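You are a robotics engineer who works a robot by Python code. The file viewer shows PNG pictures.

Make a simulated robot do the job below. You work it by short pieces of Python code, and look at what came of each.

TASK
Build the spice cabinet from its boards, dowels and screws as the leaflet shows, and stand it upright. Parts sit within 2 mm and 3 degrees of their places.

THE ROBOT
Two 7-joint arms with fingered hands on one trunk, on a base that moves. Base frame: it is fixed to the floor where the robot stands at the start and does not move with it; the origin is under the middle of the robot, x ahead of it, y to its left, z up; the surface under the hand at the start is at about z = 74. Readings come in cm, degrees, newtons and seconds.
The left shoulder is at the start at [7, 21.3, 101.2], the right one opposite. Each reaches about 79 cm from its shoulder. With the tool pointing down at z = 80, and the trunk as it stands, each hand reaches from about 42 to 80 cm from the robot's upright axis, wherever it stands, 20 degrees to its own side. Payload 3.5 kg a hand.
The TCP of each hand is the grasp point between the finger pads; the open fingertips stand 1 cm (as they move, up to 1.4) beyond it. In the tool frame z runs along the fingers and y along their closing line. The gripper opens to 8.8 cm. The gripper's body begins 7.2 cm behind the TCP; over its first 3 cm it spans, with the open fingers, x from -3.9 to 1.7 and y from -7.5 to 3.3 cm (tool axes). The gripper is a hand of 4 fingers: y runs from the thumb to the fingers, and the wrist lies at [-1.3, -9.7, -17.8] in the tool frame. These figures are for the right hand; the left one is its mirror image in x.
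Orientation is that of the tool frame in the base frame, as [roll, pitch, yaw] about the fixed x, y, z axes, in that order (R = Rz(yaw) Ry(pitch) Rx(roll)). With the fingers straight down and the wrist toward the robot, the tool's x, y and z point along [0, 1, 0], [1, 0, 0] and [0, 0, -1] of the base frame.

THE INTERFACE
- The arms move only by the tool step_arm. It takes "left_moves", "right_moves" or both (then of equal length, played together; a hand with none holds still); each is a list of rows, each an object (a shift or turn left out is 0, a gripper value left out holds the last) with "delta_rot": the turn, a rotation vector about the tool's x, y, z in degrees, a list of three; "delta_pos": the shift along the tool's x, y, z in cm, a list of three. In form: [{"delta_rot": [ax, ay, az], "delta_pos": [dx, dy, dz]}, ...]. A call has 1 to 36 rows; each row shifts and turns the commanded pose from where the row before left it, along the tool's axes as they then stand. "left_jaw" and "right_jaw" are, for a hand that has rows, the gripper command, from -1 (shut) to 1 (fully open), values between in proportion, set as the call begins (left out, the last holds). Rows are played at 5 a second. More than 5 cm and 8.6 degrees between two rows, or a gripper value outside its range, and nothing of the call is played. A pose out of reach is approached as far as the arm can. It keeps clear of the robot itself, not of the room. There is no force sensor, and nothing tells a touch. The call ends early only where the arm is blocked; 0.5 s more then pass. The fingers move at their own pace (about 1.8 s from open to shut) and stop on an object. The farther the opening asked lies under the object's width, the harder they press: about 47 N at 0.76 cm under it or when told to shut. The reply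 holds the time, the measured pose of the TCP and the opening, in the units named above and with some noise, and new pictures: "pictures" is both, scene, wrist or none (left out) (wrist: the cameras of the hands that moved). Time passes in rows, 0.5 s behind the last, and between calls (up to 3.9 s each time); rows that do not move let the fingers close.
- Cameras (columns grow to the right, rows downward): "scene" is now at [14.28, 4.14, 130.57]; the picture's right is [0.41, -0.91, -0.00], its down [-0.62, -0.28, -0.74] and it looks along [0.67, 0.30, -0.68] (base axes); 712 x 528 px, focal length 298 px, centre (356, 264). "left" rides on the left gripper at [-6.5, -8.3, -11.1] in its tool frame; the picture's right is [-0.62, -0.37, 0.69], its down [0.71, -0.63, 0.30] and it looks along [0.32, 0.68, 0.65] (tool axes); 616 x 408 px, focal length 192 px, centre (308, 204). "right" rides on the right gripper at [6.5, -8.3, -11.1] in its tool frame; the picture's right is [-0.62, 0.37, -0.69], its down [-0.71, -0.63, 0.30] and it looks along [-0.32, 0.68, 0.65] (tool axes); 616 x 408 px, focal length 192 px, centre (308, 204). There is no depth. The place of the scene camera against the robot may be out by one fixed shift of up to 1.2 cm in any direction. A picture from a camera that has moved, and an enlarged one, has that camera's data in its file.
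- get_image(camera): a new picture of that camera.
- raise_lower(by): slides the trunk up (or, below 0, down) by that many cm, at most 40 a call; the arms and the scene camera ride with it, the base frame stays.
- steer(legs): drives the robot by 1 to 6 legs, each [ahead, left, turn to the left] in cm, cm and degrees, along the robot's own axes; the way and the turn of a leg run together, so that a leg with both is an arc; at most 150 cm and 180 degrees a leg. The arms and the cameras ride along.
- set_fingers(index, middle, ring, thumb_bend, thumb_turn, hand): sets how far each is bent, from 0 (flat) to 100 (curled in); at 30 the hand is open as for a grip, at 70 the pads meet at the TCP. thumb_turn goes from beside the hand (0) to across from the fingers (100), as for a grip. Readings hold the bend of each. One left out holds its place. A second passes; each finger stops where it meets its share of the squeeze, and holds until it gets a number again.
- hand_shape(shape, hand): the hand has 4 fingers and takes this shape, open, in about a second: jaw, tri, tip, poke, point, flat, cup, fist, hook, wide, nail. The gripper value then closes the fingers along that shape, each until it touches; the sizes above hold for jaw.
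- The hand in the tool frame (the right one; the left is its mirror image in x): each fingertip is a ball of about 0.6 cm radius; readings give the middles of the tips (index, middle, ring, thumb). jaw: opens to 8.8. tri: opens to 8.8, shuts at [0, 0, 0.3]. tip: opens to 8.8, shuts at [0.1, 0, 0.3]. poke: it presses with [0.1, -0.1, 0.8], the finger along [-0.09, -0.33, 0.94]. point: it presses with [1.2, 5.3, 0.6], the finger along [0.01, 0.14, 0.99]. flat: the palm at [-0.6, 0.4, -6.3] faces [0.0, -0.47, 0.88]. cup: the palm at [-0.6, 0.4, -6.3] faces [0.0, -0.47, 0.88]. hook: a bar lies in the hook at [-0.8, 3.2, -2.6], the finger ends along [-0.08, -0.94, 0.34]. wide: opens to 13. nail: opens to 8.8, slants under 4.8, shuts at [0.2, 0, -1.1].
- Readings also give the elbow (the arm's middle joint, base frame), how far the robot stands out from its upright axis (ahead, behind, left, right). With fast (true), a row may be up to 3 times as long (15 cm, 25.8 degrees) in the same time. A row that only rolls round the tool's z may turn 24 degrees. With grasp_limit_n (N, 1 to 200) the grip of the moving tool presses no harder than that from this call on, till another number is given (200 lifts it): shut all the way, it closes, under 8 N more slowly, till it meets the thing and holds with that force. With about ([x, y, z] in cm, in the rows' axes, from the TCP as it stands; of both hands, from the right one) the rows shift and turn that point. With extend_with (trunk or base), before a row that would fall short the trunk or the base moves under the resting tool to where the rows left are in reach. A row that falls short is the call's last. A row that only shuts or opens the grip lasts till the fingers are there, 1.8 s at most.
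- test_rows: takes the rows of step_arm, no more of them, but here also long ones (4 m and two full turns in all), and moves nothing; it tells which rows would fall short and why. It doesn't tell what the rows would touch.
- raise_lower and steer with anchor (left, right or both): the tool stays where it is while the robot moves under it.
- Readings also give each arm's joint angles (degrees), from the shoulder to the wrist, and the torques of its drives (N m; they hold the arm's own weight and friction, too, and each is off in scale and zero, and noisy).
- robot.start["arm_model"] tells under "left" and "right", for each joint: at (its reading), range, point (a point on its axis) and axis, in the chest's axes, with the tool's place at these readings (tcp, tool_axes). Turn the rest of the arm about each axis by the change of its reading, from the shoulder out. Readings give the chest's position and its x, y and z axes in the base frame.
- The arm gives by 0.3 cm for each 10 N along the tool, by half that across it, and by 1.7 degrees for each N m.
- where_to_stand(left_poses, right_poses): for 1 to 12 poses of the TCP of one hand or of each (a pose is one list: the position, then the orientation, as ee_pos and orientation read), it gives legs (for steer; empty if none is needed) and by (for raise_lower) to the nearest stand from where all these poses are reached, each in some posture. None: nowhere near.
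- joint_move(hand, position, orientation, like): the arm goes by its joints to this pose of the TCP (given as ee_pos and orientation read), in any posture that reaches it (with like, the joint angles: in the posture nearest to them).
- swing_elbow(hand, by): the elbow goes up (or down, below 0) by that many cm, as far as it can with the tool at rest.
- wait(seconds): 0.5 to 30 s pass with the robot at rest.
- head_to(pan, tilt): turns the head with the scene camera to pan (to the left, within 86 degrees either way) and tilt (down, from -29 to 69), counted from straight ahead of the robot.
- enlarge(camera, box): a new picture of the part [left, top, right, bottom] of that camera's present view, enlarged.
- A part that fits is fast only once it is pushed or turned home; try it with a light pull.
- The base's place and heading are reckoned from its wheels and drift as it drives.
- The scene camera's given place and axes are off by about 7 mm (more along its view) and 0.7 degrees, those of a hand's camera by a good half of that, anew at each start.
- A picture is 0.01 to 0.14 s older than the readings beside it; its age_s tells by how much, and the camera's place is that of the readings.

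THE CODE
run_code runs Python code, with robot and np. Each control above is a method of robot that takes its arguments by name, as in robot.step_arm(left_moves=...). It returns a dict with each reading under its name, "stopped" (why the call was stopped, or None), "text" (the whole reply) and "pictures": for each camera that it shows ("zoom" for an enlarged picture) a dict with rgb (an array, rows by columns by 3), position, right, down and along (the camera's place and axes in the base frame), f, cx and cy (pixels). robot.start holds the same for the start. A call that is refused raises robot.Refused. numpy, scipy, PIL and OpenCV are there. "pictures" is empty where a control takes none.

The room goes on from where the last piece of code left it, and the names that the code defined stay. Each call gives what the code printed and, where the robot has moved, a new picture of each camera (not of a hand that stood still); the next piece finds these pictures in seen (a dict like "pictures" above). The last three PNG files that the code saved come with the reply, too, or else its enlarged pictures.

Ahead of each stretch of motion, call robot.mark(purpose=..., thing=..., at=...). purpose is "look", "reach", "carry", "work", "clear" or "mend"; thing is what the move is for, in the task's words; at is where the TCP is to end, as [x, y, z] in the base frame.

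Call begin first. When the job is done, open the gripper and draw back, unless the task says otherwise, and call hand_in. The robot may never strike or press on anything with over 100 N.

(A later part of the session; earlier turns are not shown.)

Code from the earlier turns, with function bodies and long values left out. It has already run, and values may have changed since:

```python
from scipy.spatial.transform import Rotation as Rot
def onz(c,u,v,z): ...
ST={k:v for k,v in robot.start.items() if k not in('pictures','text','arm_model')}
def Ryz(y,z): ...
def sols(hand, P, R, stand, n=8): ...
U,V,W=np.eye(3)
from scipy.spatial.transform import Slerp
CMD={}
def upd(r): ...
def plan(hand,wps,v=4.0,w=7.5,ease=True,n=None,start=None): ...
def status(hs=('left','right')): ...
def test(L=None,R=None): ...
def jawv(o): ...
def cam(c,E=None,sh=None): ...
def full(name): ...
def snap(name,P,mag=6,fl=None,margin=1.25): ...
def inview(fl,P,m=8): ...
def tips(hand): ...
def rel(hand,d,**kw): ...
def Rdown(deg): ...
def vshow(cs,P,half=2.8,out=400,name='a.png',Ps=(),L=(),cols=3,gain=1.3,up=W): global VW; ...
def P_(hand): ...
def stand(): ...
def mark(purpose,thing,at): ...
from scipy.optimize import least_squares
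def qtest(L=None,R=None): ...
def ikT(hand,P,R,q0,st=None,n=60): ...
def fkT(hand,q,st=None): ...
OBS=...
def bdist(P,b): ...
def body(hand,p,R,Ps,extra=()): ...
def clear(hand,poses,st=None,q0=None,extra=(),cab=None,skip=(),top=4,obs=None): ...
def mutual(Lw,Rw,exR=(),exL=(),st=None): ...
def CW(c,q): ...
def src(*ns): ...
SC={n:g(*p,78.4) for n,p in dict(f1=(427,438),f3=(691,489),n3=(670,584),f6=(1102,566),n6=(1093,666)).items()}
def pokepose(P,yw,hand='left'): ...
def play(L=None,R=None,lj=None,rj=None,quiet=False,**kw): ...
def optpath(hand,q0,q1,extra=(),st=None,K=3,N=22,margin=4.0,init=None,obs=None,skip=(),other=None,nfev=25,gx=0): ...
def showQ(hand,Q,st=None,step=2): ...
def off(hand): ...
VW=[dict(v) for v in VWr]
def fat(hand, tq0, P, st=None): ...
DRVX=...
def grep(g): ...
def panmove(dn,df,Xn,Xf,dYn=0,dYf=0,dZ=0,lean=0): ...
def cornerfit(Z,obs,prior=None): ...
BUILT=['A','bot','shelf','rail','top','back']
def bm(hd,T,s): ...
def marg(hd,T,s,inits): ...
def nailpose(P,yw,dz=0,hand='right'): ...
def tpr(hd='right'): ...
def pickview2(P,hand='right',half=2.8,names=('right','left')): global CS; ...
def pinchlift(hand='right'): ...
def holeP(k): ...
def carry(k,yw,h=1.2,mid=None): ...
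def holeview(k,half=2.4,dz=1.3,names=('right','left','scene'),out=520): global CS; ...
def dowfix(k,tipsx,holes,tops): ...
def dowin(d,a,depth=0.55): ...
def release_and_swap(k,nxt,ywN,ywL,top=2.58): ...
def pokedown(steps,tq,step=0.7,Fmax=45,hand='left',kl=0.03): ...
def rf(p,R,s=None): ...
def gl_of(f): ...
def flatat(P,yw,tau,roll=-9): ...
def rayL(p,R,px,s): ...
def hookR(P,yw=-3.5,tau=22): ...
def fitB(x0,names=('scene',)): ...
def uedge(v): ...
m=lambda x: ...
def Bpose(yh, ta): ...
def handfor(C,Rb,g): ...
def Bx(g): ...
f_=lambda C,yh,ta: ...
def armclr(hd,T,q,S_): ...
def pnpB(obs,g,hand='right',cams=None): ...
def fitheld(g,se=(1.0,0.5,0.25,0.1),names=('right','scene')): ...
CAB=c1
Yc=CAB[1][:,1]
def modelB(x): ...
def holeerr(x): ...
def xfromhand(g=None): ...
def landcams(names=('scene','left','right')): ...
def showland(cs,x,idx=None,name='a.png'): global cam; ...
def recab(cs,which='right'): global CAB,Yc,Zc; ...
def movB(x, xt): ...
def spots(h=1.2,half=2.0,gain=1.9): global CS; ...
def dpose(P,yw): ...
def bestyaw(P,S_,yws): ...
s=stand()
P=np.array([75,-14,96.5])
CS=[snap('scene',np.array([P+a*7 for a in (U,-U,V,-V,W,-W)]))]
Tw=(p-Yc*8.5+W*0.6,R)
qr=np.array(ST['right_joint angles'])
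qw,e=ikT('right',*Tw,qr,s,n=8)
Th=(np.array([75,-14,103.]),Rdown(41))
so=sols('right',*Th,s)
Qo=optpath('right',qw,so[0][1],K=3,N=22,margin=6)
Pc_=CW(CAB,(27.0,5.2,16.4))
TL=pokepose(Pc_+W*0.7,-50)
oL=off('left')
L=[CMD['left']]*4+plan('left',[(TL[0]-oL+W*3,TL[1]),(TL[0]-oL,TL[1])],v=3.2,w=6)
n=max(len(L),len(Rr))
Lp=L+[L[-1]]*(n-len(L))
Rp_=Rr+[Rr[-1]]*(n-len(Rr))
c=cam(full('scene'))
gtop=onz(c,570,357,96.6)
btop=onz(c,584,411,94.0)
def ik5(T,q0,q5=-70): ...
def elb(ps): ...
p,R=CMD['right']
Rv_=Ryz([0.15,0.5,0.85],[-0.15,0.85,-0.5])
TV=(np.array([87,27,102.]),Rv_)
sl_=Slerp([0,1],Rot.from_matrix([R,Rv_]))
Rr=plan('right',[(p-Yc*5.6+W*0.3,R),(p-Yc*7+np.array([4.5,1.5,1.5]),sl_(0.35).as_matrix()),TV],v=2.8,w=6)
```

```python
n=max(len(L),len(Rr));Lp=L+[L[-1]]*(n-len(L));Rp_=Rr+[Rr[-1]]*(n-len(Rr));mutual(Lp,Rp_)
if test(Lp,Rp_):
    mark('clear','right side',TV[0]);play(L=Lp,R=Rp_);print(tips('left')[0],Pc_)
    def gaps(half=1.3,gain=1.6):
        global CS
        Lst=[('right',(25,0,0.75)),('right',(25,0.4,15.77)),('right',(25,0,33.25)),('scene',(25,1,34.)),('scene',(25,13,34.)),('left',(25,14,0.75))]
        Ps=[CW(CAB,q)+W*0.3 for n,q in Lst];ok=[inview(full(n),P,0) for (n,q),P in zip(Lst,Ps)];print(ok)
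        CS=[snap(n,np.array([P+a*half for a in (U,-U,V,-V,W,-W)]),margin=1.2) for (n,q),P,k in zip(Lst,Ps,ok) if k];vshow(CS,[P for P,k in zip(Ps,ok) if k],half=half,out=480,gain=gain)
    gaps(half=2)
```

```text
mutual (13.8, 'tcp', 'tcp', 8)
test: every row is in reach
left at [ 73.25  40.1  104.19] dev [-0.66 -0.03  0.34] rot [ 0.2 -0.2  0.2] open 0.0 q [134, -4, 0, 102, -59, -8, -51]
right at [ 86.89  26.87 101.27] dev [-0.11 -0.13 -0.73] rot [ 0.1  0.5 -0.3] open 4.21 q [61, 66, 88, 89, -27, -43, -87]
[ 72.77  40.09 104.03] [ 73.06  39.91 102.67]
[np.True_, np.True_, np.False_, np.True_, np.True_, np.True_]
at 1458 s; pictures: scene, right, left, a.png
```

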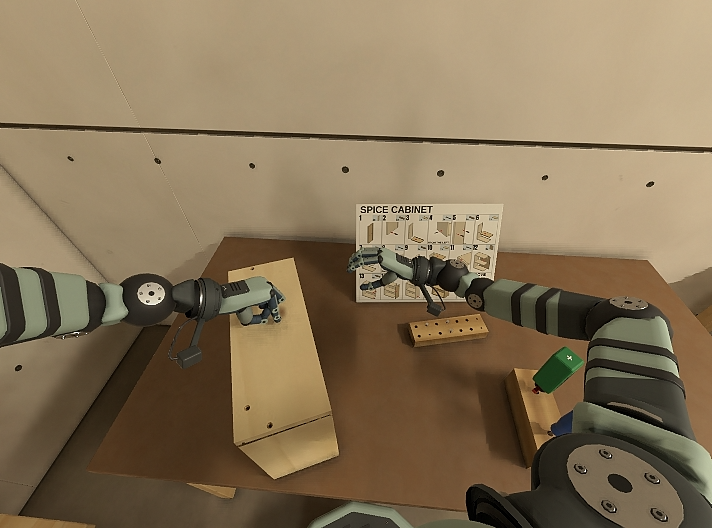

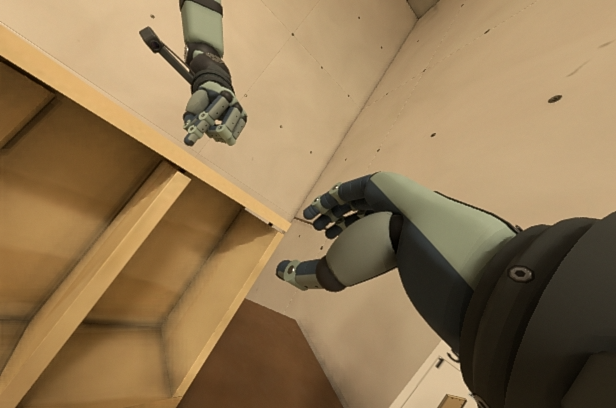

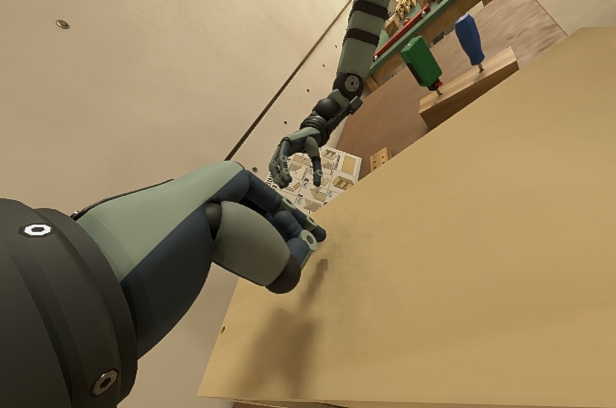

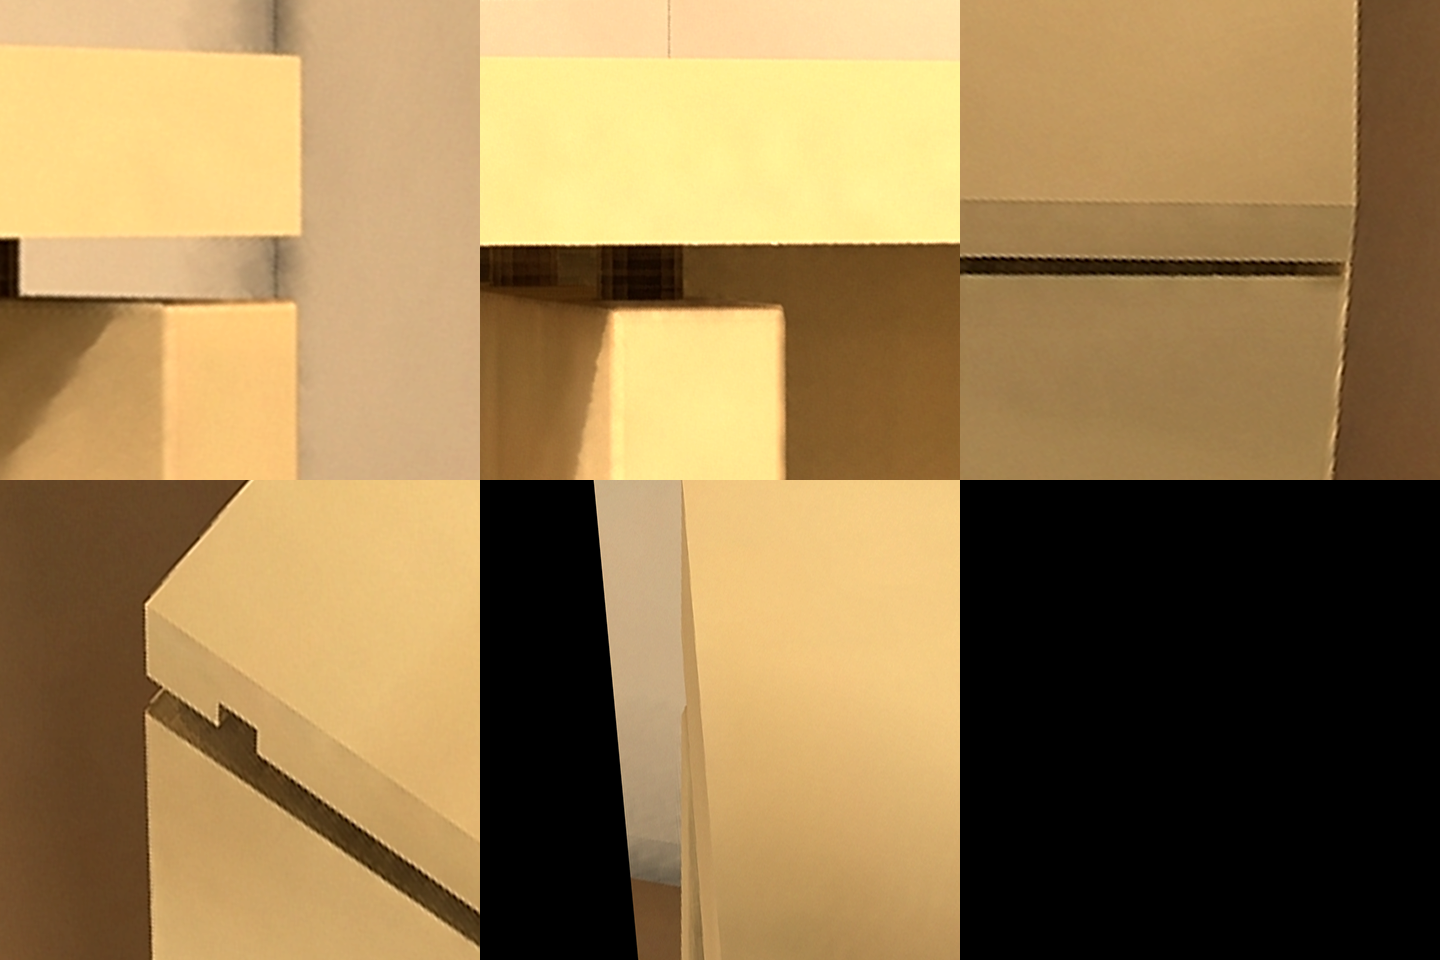

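```python
mark('work','right side',P_('left')[0]-W*1.5)
rel('left',np.array([0.2,-0.15,-0.6]),n=1,quiet=True);tq=np.array(ST['left_joint torques'])
pokedown(6,tq,0.9,Fmax=36);gaps(half=2)
```

```text
cmd z 102.35 tip [ 73.01  39.93 102.99] F [ 0.5 -0.6  6. ] [-0.36, -0.34, 0.08]
  cmd z 101.45 tip [ 73.11  40.05 102.78] F [-2.6  1.3 20.6] [-0.12, -0.33, 0.08]
  cmd z 100.55 tip [ 72.96  39.85 102.7 ] F [-5.   3.  34.6] [-0.26, -0.18, 0.14]
  cmd z 99.65 tip [ 73.    39.92 102.39] F [-5.6  5.4 48.5] [-0.13, -0.01, 0.27]
[np.True_, np.True_, np.False_, np.True_, np.True_, np.True_]
at 1461 s; pictures: scene, right, left, a.png
```

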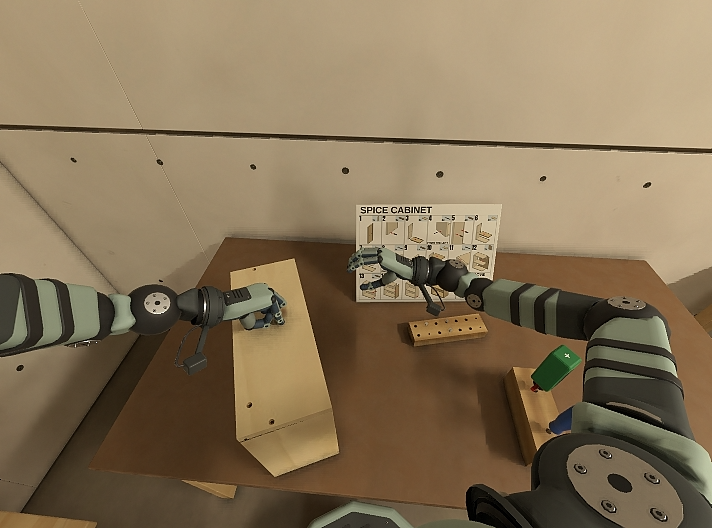

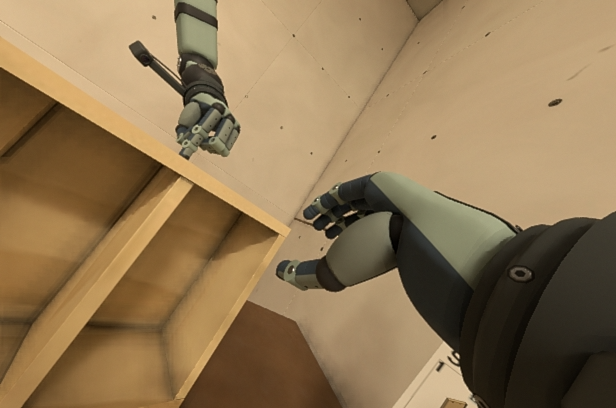

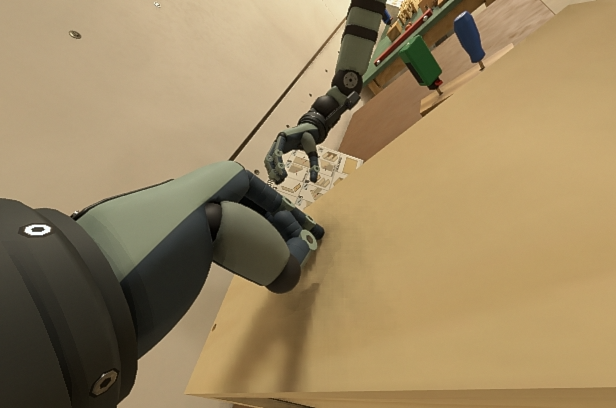

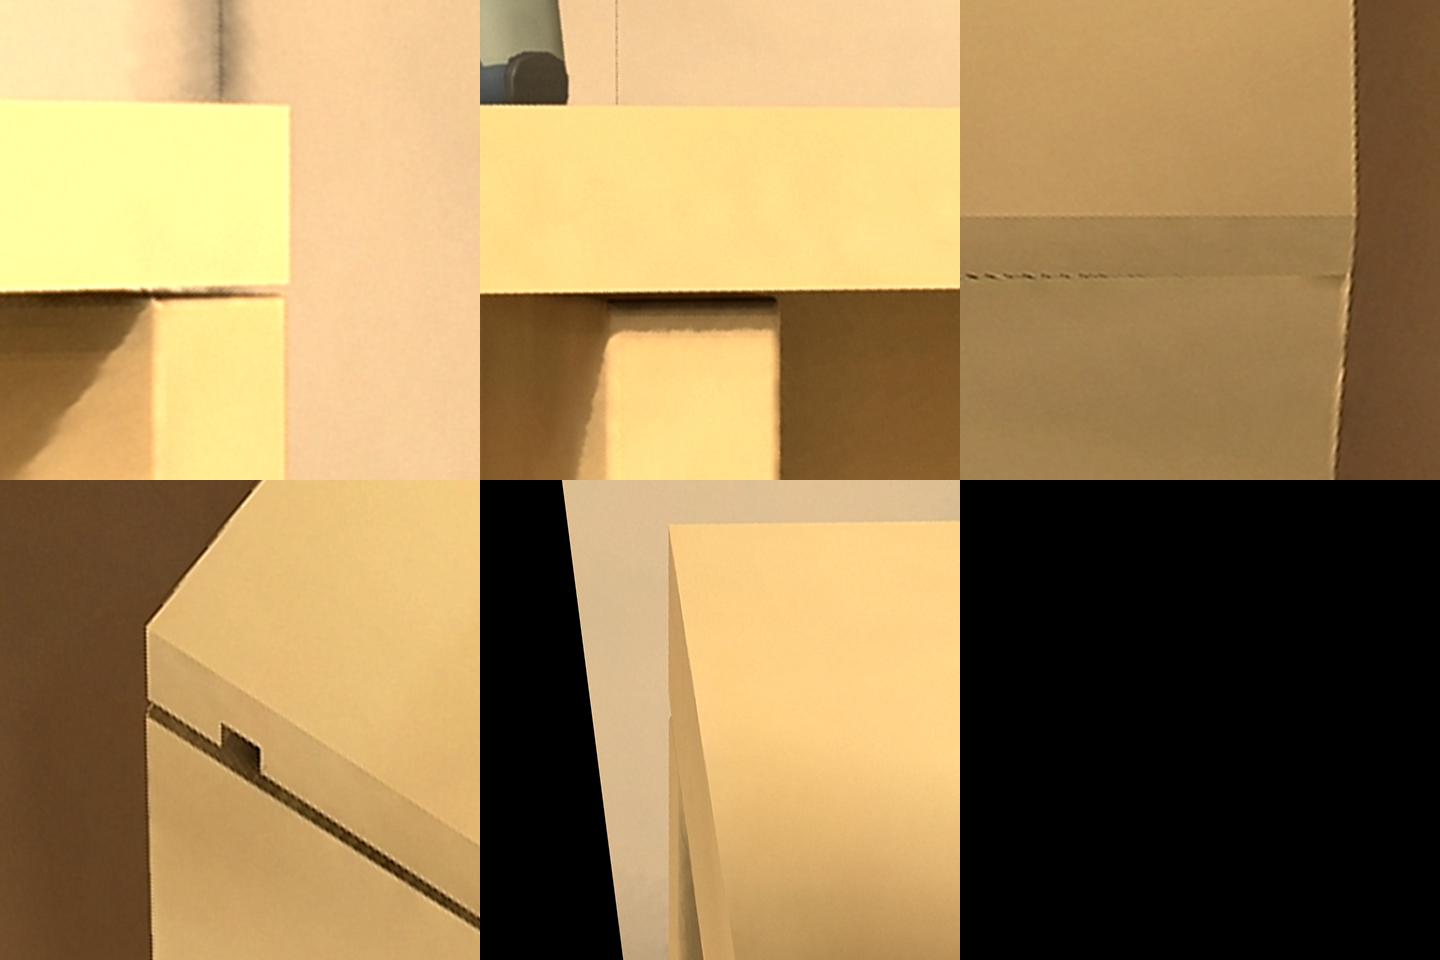

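```python
def pressat(Y,Z,Fmax=38,hand='left'):
    global tq
    p,R=CMD[hand];t0=tips(hand)[0];Pn=CW(CAB,(26.5,Y,Z));d=(Pn-t0)*[1,1,0]
    z0=PZ0
    mark('work','right side',P_(hand)[0]+d)
    a=np.r_[p[:2]+pressat.lat,z0+0.9];b=np.r_[p[:2]+pressat.lat+d[:2],z0+0.9];c_=np.r_[b[:2],z0]
    play(L=plan(hand,[(a,R),(b,R),(c_,R)],v=3.5),quiet=True);tq=np.array(ST[hand+'_joint torques']);p1=CMD[hand][0].copy();print(tips(hand)[0].round(2),Pn.round(2))
    pokedown(7,tq,0.8,Fmax=Fmax);pressat.lat=(p1-CMD[hand][0])[:2]
PZ0=103.1;pressat.lat=np.array([0.23,-0.11])
pressat(10.6,13.5,Fmax=36);gaps(half=2)
```

```text
STOPPED stopped in row 1 (left hand): the arm was blocked; the commanded pose is now the measured one
left at [ 73.74  40.11 102.62] dev [-0.87 -5.98 -0.48] rot [-1.6 -2.2 -0.1] open 0.0 q [130, -3, 0, 101, -60, -6, -55]
time_s: 1461.7
left_ee_pos: [56.02, 64.29, 102.62]
left_orientation: [158.0, 4.5, 58.4]
left_opening: 0.0
left_shape: poke
left_bend: [67.0, 93.0, 95.0, 100.0, 100.0]
left_fingertips: [[-0.04, 0.42, 0.41], [0.69, -0.33, -4.0], [2.08, -0.71, -4.83], [-0.53, -0.35, -3.42]]
left_joint angles: [129.8, -2.6, 0.0, 100.7, -59.9, -6.1, -54.7]
left_joint torques: [11.96, -0.93, -0.74, -2.39, 0.11, 0.11, -0.03]
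left_elbow: [28.75, 67.26, 137.1]
right_ee_pos: [73.04, 56.39, 101.04]
right_orientation: [120.8, -12.4, -157.9]
right_opening: 4.21
right_shape: jaw
right_bend: [50.0, 51.0, 50.0, 53.0, 100.0]
r
Traceback (most recent call last):
  File "code837", line 10, in <module>
    pressat(10.6,13.5,Fmax=36);gaps(half=2)
    ~~~~~~~^^^^^^^^^^^^^^^^^^^
  File "code837", line 7, in pressat
    play(L=plan(hand,[(a,R),(b,R),(c_,R)],v=3.5),quiet=True);tq=np.array(ST[hand+'_joint torques']);p1=CMD[hand][0].copy();print(tips(hand)[0].round(2),Pn.round(2))
    ~~~~^^^^^^^^^^^^^^^^^^^^^^^^^^^^^^^^^^^^^^^^^^^^^^^^^^^^
  File "code328", line 5, in play
    r=_play(L,R,lj,rj,quiet,**kw)
  File "code12", line 52, in play
    print('STOPPED',r['stopped']);status(d);print(r['text'][:600]);sync(*d);raise RuntimeError('stopped')
                                                                            ^^^^^^^^^^^^^^^^^^^^^^^^^^^^^
RuntimeError: stopped
at 1462 s; pictures: scene, right, left
```

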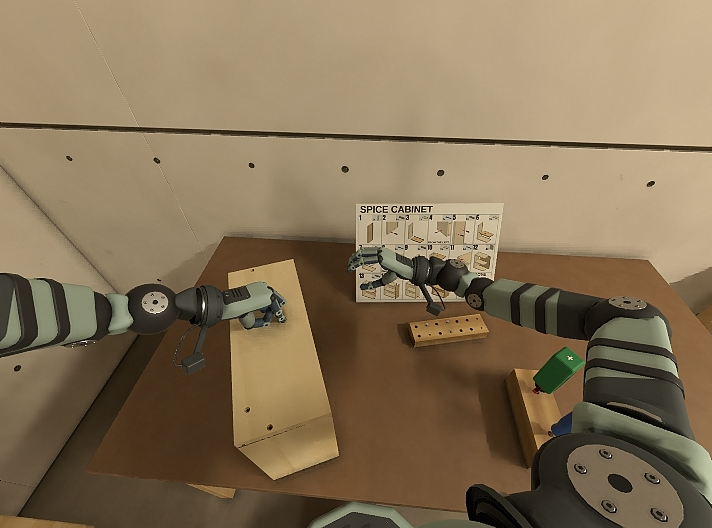

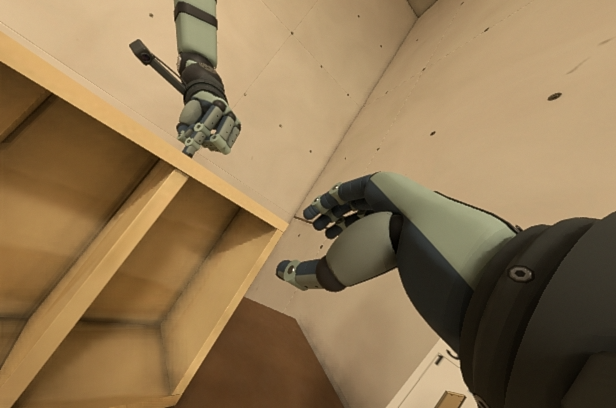

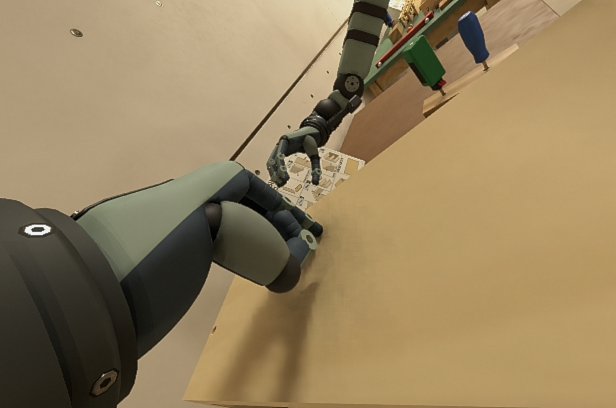

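```python
PZ0=CMD['left'][0][2]+0.5;pressat.lat=np.zeros(2);print(PZ0)
def pressat(Y,Z,Fmax=40,hand='left'):
    global tq
    p,R=CMD[hand];t0=tips(hand)[0];Pn=CW(CAB,(26.5,Y,Z));d=(Pn-t0)*[1,1,0]
    mark('work','right side',P_(hand)[0]+d)
    a=np.r_[p[:2]+pressat.lat,PZ0+0.9];b=np.r_[p[:2]+pressat.lat+d[:2],PZ0+0.9];c_=np.r_[b[:2],PZ0]
    play(L=plan(hand,[(a,R),(b,R),(c_,R)],v=3.5),quiet=True);tq=np.array(ST[hand+'_joint torques']);p1=CMD[hand][0].copy();print(tips(hand)[0].round(2),Pn.round(2))
    F=0
    for i in range(7):
        pokedown(1,tq,min(0.9,(Fmax+1-F)/15),Fmax=99,kl=0.04);F=fat(hand,tq,tips(hand)[0])[0][2]
        if F>Fmax-3: break
    pressat.lat=(p1-CMD[hand][0])[:2]
pressat.lat=np.zeros(2)
pressat(10.6,14.0,Fmax=42);gaps(half=2)
```

```text
103.11999999999998
[ 72.58  46.01 102.77] [ 73.04  45.82 102.17]
  cmd z 102.22 tip [ 72.41  46.07 102.52] F [-1.2  1.  12.7] [-0.15, 0.16, 0.26]
  cmd z 101.32 tip [ 72.46  45.93 102.49] F [-2.8  3.9 29.2] [-0.15, 0.16, 0.26]
  cmd z 100.42 tip [ 72.63  46.03 102.21] F [-5.6  5.1 42.1] [-0.06, 0.44, 0.49]
[np.True_, np.True_, np.False_, np.True_, np.True_, np.True_]
at 1465 s; pictures: scene, right, left, a.png
```

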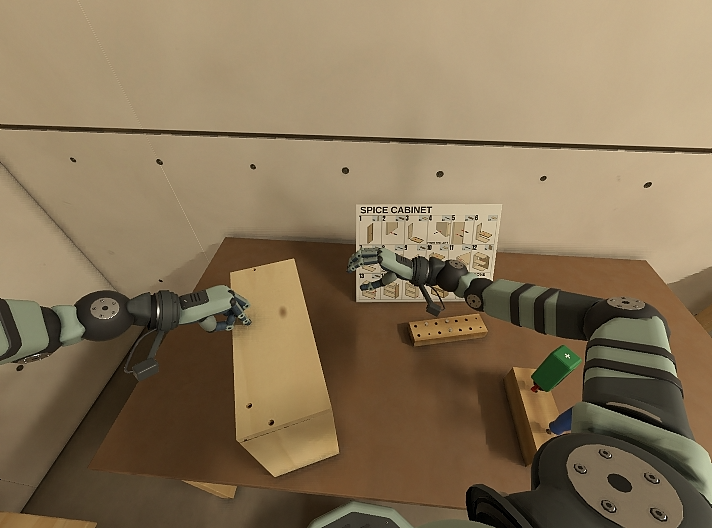

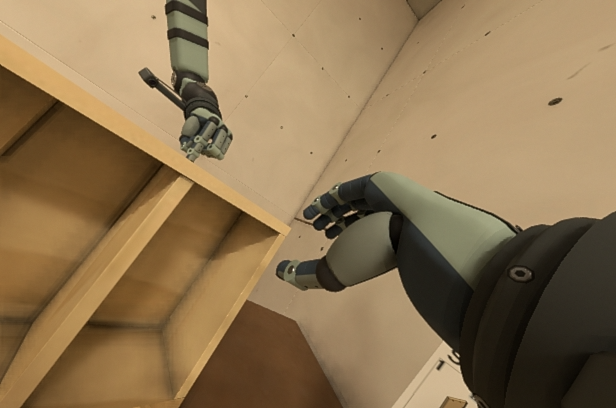

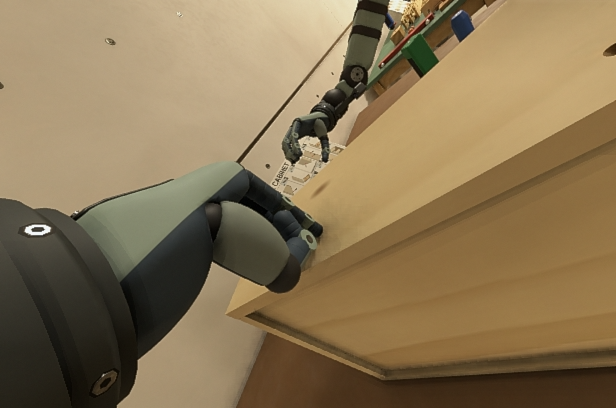

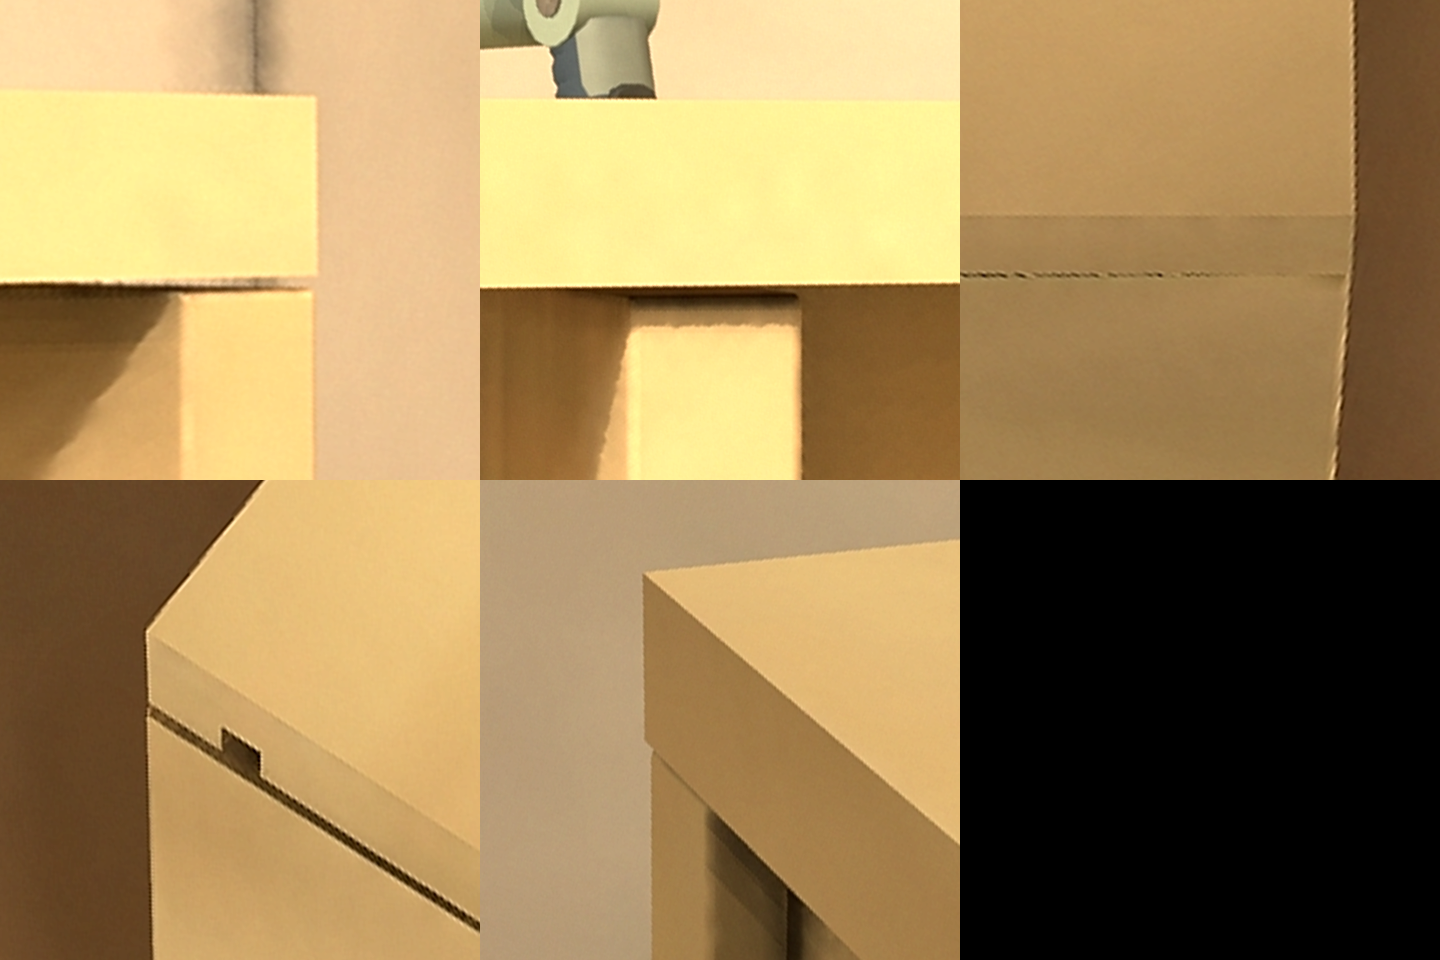

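```python
p,R=CMD['left'];t0=tips('left')[0]
for Y,Z in ((7,4),(9,29)):
    d=(CW(CAB,(26.5,Y,Z))-t0)*[1,1,0];print(qtest(L=[(np.r_[p[:2],PZ0+1],R),(np.r_[(p+d)[:2],PZ0+1],R),(np.r_[(p+d)[:2],PZ0-3],R)]))
pressat(7,4.5,Fmax=42);gaps(half=2)
```

```text
(True, 'every row is in reach ')
(True, 'every row is in reach ')
[ 83.02  46.6  102.81] [ 83.18  46.43 102.17]
  cmd z 102.22 tip [ 82.76  46.7  102.52] F [-1.7  2.5 11.6] [-0.22, -0.02, 0.26]
  cmd z 101.32 tip [ 82.81  46.62 102.58] F [-4.   2.7 25.2] [-0.15, 0.1, 0.24]
  cmd z 100.42 tip [ 82.79  46.55 102.41] F [-4.6  4.8 38.8] [-0.16, 0.32, 0.36]
  cmd z 100.14 tip [ 82.89  46.73 102.38] F [-4.   4.5 40.3] [-0.13, 0.49, 0.39]
[np.True_, np.True_, np.False_, np.True_, np.True_, np.True_]
at 1470 s; pictures: scene, left, a.png
```

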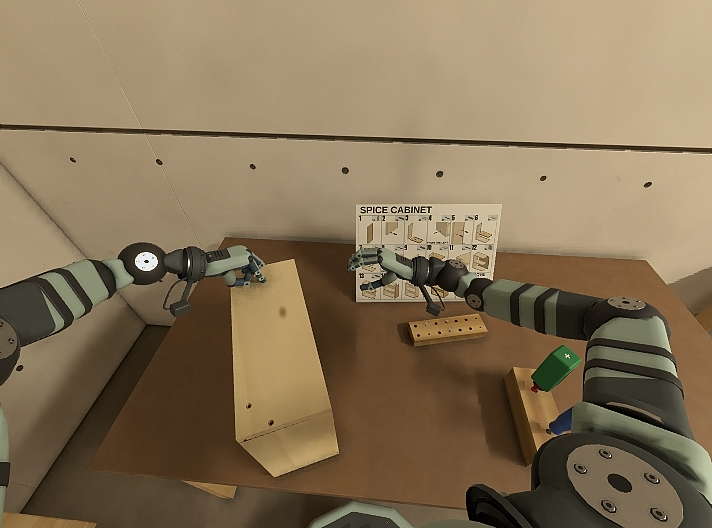

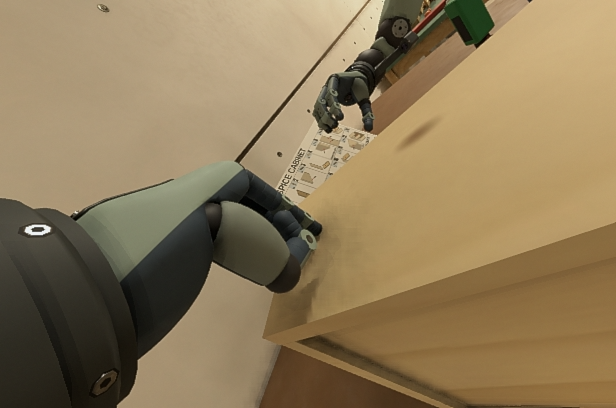

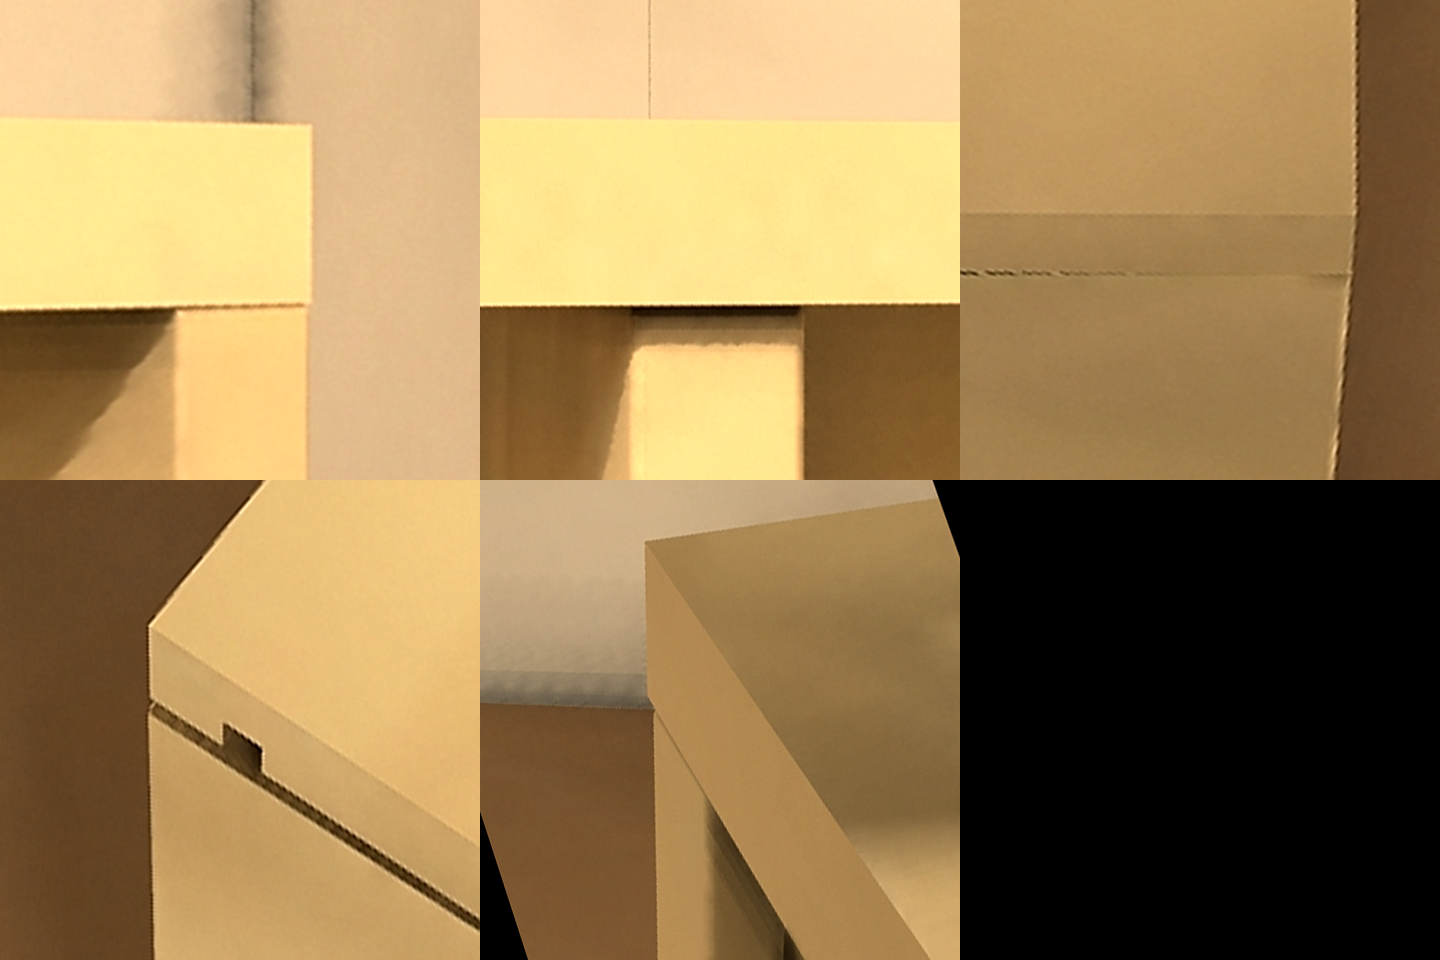

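```python
pressat(11.2,26.5,Fmax=42);gaps(half=2)
```

```text
[ 61.62  41.06 102.79] [ 61.39  41.24 102.17]
  cmd z 102.22 tip [ 61.38  41.18 102.24] F [-3.1  4.8 17.3] [-0.22, -0.05, 0.34]
  cmd z 101.32 tip [ 61.6   40.99 102.39] F [-4.2  5.6 32.5] [-0.17, 0.36, 0.27]
  cmd z 100.62 tip [ 61.47  41.15 102.39] F [-5.2  5.7 47.2] [-0.09, 0.45, 0.44]
[np.True_, np.True_, np.False_, np.True_, np.True_, np.True_]
at 1475 s; pictures: scene, left, a.png
```

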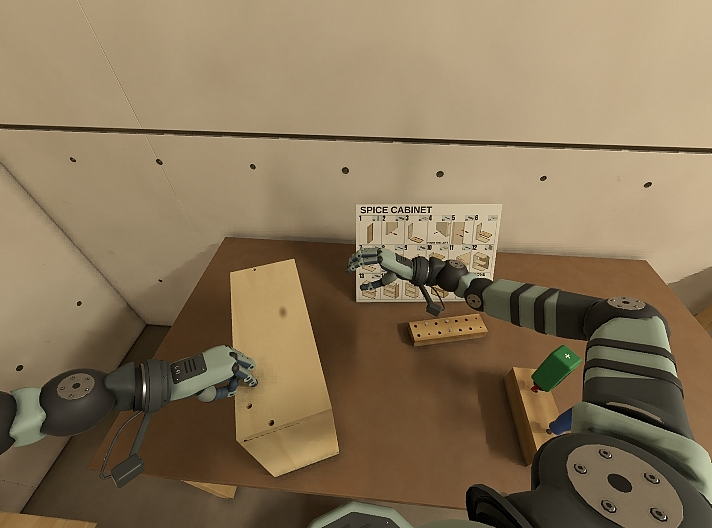

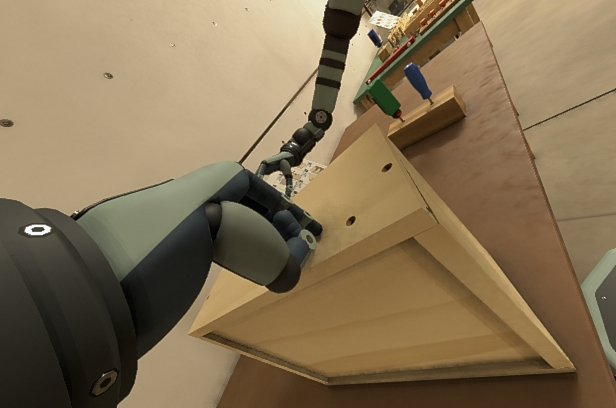

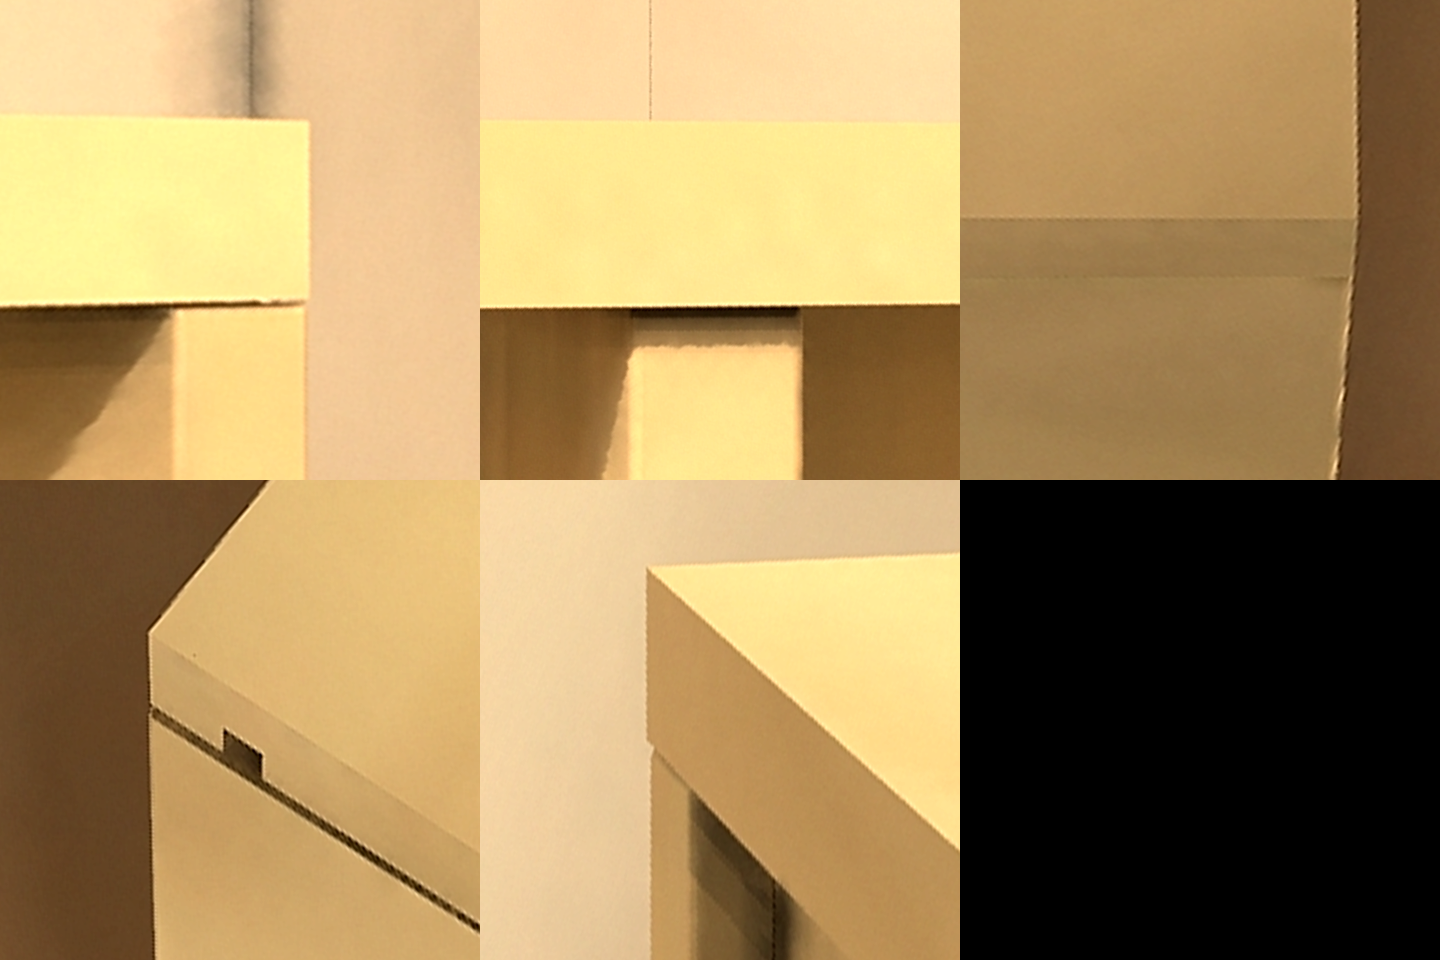

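```python
Ps=[CW(CAB,(25.2,13.7,33.4)),CW(CAB,(25.2,9,34)),CW(CAB,(25.2,14,2))];CS=[snap('left',np.array([P+a*1.6 for a in (U,-U,V,-V,W,-W)]),margin=1.2) for P in Ps];vshow(CS,Ps,half=1.5,out=600,gain=1.5);print([np.round(CAB[1].T@(v['p']-CAB[0]),1) for v in VW])
```

```text
[array([33.8, 22.1, 35.1]), array([33.8, 22.1, 35.1]), array([33.8, 22.1, 35.1])]
at 1475 s; pictures: a.png
```

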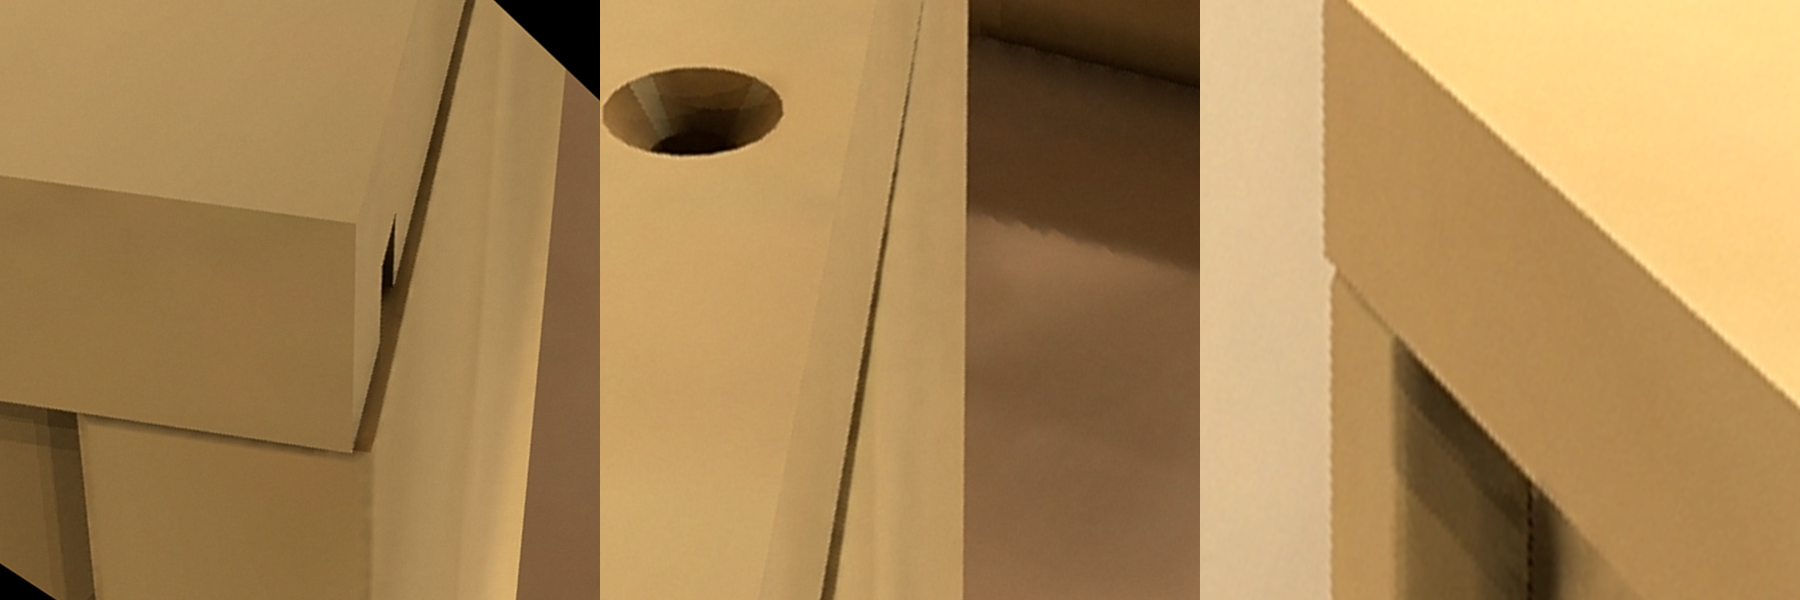

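```python
p,R=CMD['left'];WL2=pokepose(np.array([64,56,109.]),-50);oL=np.array([-0.3,0,0.2])
L=plan('left',[(p+W*4,R),(p+np.array([0.5,3,7]),R),(WL2[0]-oL,WL2[1])],v=3.5);mark('clear','right side',WL2[0])
play(L=L)
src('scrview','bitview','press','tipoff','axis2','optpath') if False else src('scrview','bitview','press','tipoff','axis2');print(DRVX,SC)
```

```text
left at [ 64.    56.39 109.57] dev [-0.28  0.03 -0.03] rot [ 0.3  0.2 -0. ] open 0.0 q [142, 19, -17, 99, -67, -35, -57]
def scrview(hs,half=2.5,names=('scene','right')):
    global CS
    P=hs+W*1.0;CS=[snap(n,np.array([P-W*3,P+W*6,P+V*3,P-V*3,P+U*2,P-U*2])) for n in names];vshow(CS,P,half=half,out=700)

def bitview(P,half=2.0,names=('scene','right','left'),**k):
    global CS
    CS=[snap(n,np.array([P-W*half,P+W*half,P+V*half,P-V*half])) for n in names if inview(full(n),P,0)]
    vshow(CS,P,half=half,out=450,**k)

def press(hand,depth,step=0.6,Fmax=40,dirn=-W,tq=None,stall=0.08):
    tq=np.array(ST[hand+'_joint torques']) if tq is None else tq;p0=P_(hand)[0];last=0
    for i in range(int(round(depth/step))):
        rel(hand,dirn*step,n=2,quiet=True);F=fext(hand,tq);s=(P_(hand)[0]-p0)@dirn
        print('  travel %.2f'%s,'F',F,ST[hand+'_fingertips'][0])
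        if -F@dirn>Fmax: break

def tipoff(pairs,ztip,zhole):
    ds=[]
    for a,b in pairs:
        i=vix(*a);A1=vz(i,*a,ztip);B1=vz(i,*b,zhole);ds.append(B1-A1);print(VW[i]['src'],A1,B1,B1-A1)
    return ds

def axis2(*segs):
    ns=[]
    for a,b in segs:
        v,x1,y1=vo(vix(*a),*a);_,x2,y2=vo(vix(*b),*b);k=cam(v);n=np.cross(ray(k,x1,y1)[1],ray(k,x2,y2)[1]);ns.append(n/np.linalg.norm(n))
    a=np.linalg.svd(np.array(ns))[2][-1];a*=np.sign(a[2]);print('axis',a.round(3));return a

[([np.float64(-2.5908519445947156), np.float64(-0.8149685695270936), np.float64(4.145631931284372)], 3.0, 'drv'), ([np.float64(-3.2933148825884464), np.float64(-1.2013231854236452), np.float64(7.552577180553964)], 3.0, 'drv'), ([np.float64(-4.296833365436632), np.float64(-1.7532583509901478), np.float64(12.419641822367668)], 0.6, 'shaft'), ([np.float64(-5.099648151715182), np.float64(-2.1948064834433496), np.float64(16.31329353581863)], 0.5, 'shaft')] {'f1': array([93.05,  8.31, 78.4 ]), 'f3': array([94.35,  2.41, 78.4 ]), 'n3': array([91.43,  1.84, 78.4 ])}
at 1477 s; pictures: scene, left
```

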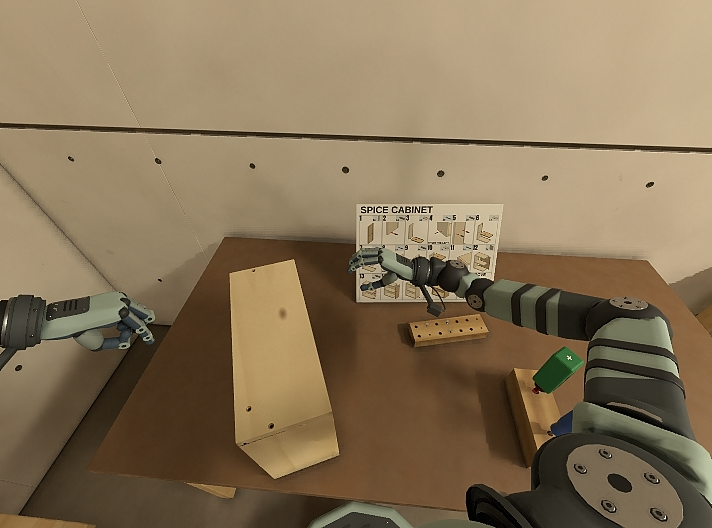

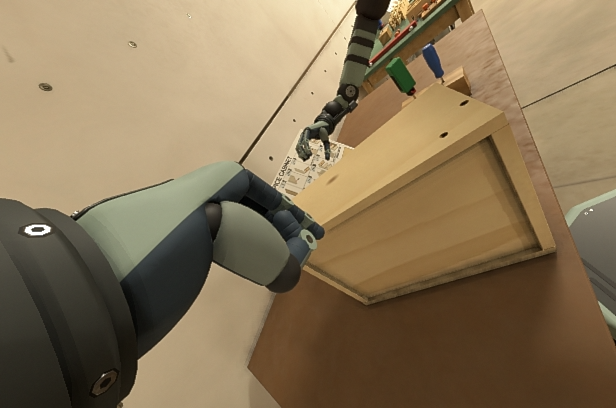

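```python
mark('reach','screwdriver',[75,-14.5,92.7])
s0=stand();r=upd(robot.raise_lower(by=127.2-s0[3],anchor='left'));print(r['stopped'],stand());
d=stand()[3]-s0[3];CMD['right']=(CMD['right'][0]+W*d,CMD['right'][1]);status()
P=np.array([75,-15,88]);CS=[snap(n,np.array([P+a*10 for a in (U,-U,V,-V,W,-W)])) for n in ('scene','left')];vshow(CS,P,half=11,out=700)
s=stand();Th=(np.array([74.8,-14.6,101.5]),Rdown(41));so=sols('right',*Th,s);print(so);qr=np.array(ST['right_joint angles'])
```

```text
None (np.float64(31.163095223193537), np.float64(19.69864527314409), np.float64(28.314586420879582), 127.19)
left at [ 64.13  56.48 109.41] dev [-0.16  0.11 -0.19] rot [ 0.3  0.2 -0. ] open 0.0 q [132, 19, -16, 99, -66, -29, -66]
right at [ 86.82  26.99 108.15] dev [-0.18 -0.01 -0.73] rot [-0.   0.5 -0.4] open 4.21 q [61, 66, 88, 89, -27, -43, -87]
[(16, array([146.,  45., -84., 117., -68., -11., -81.]), array([ 68., -11., 143.])), (14, array([  86.,  133.,   86.,  118.,   49.,  -16., -113.]), array([ 42., -25., 128.])), (14, array([  41.,  133.,   90.,  120.,    5.,  -20., -101.]), array([ 48., -22., 141.]))]
at 1479 s; pictures: scene, right, a.png
```

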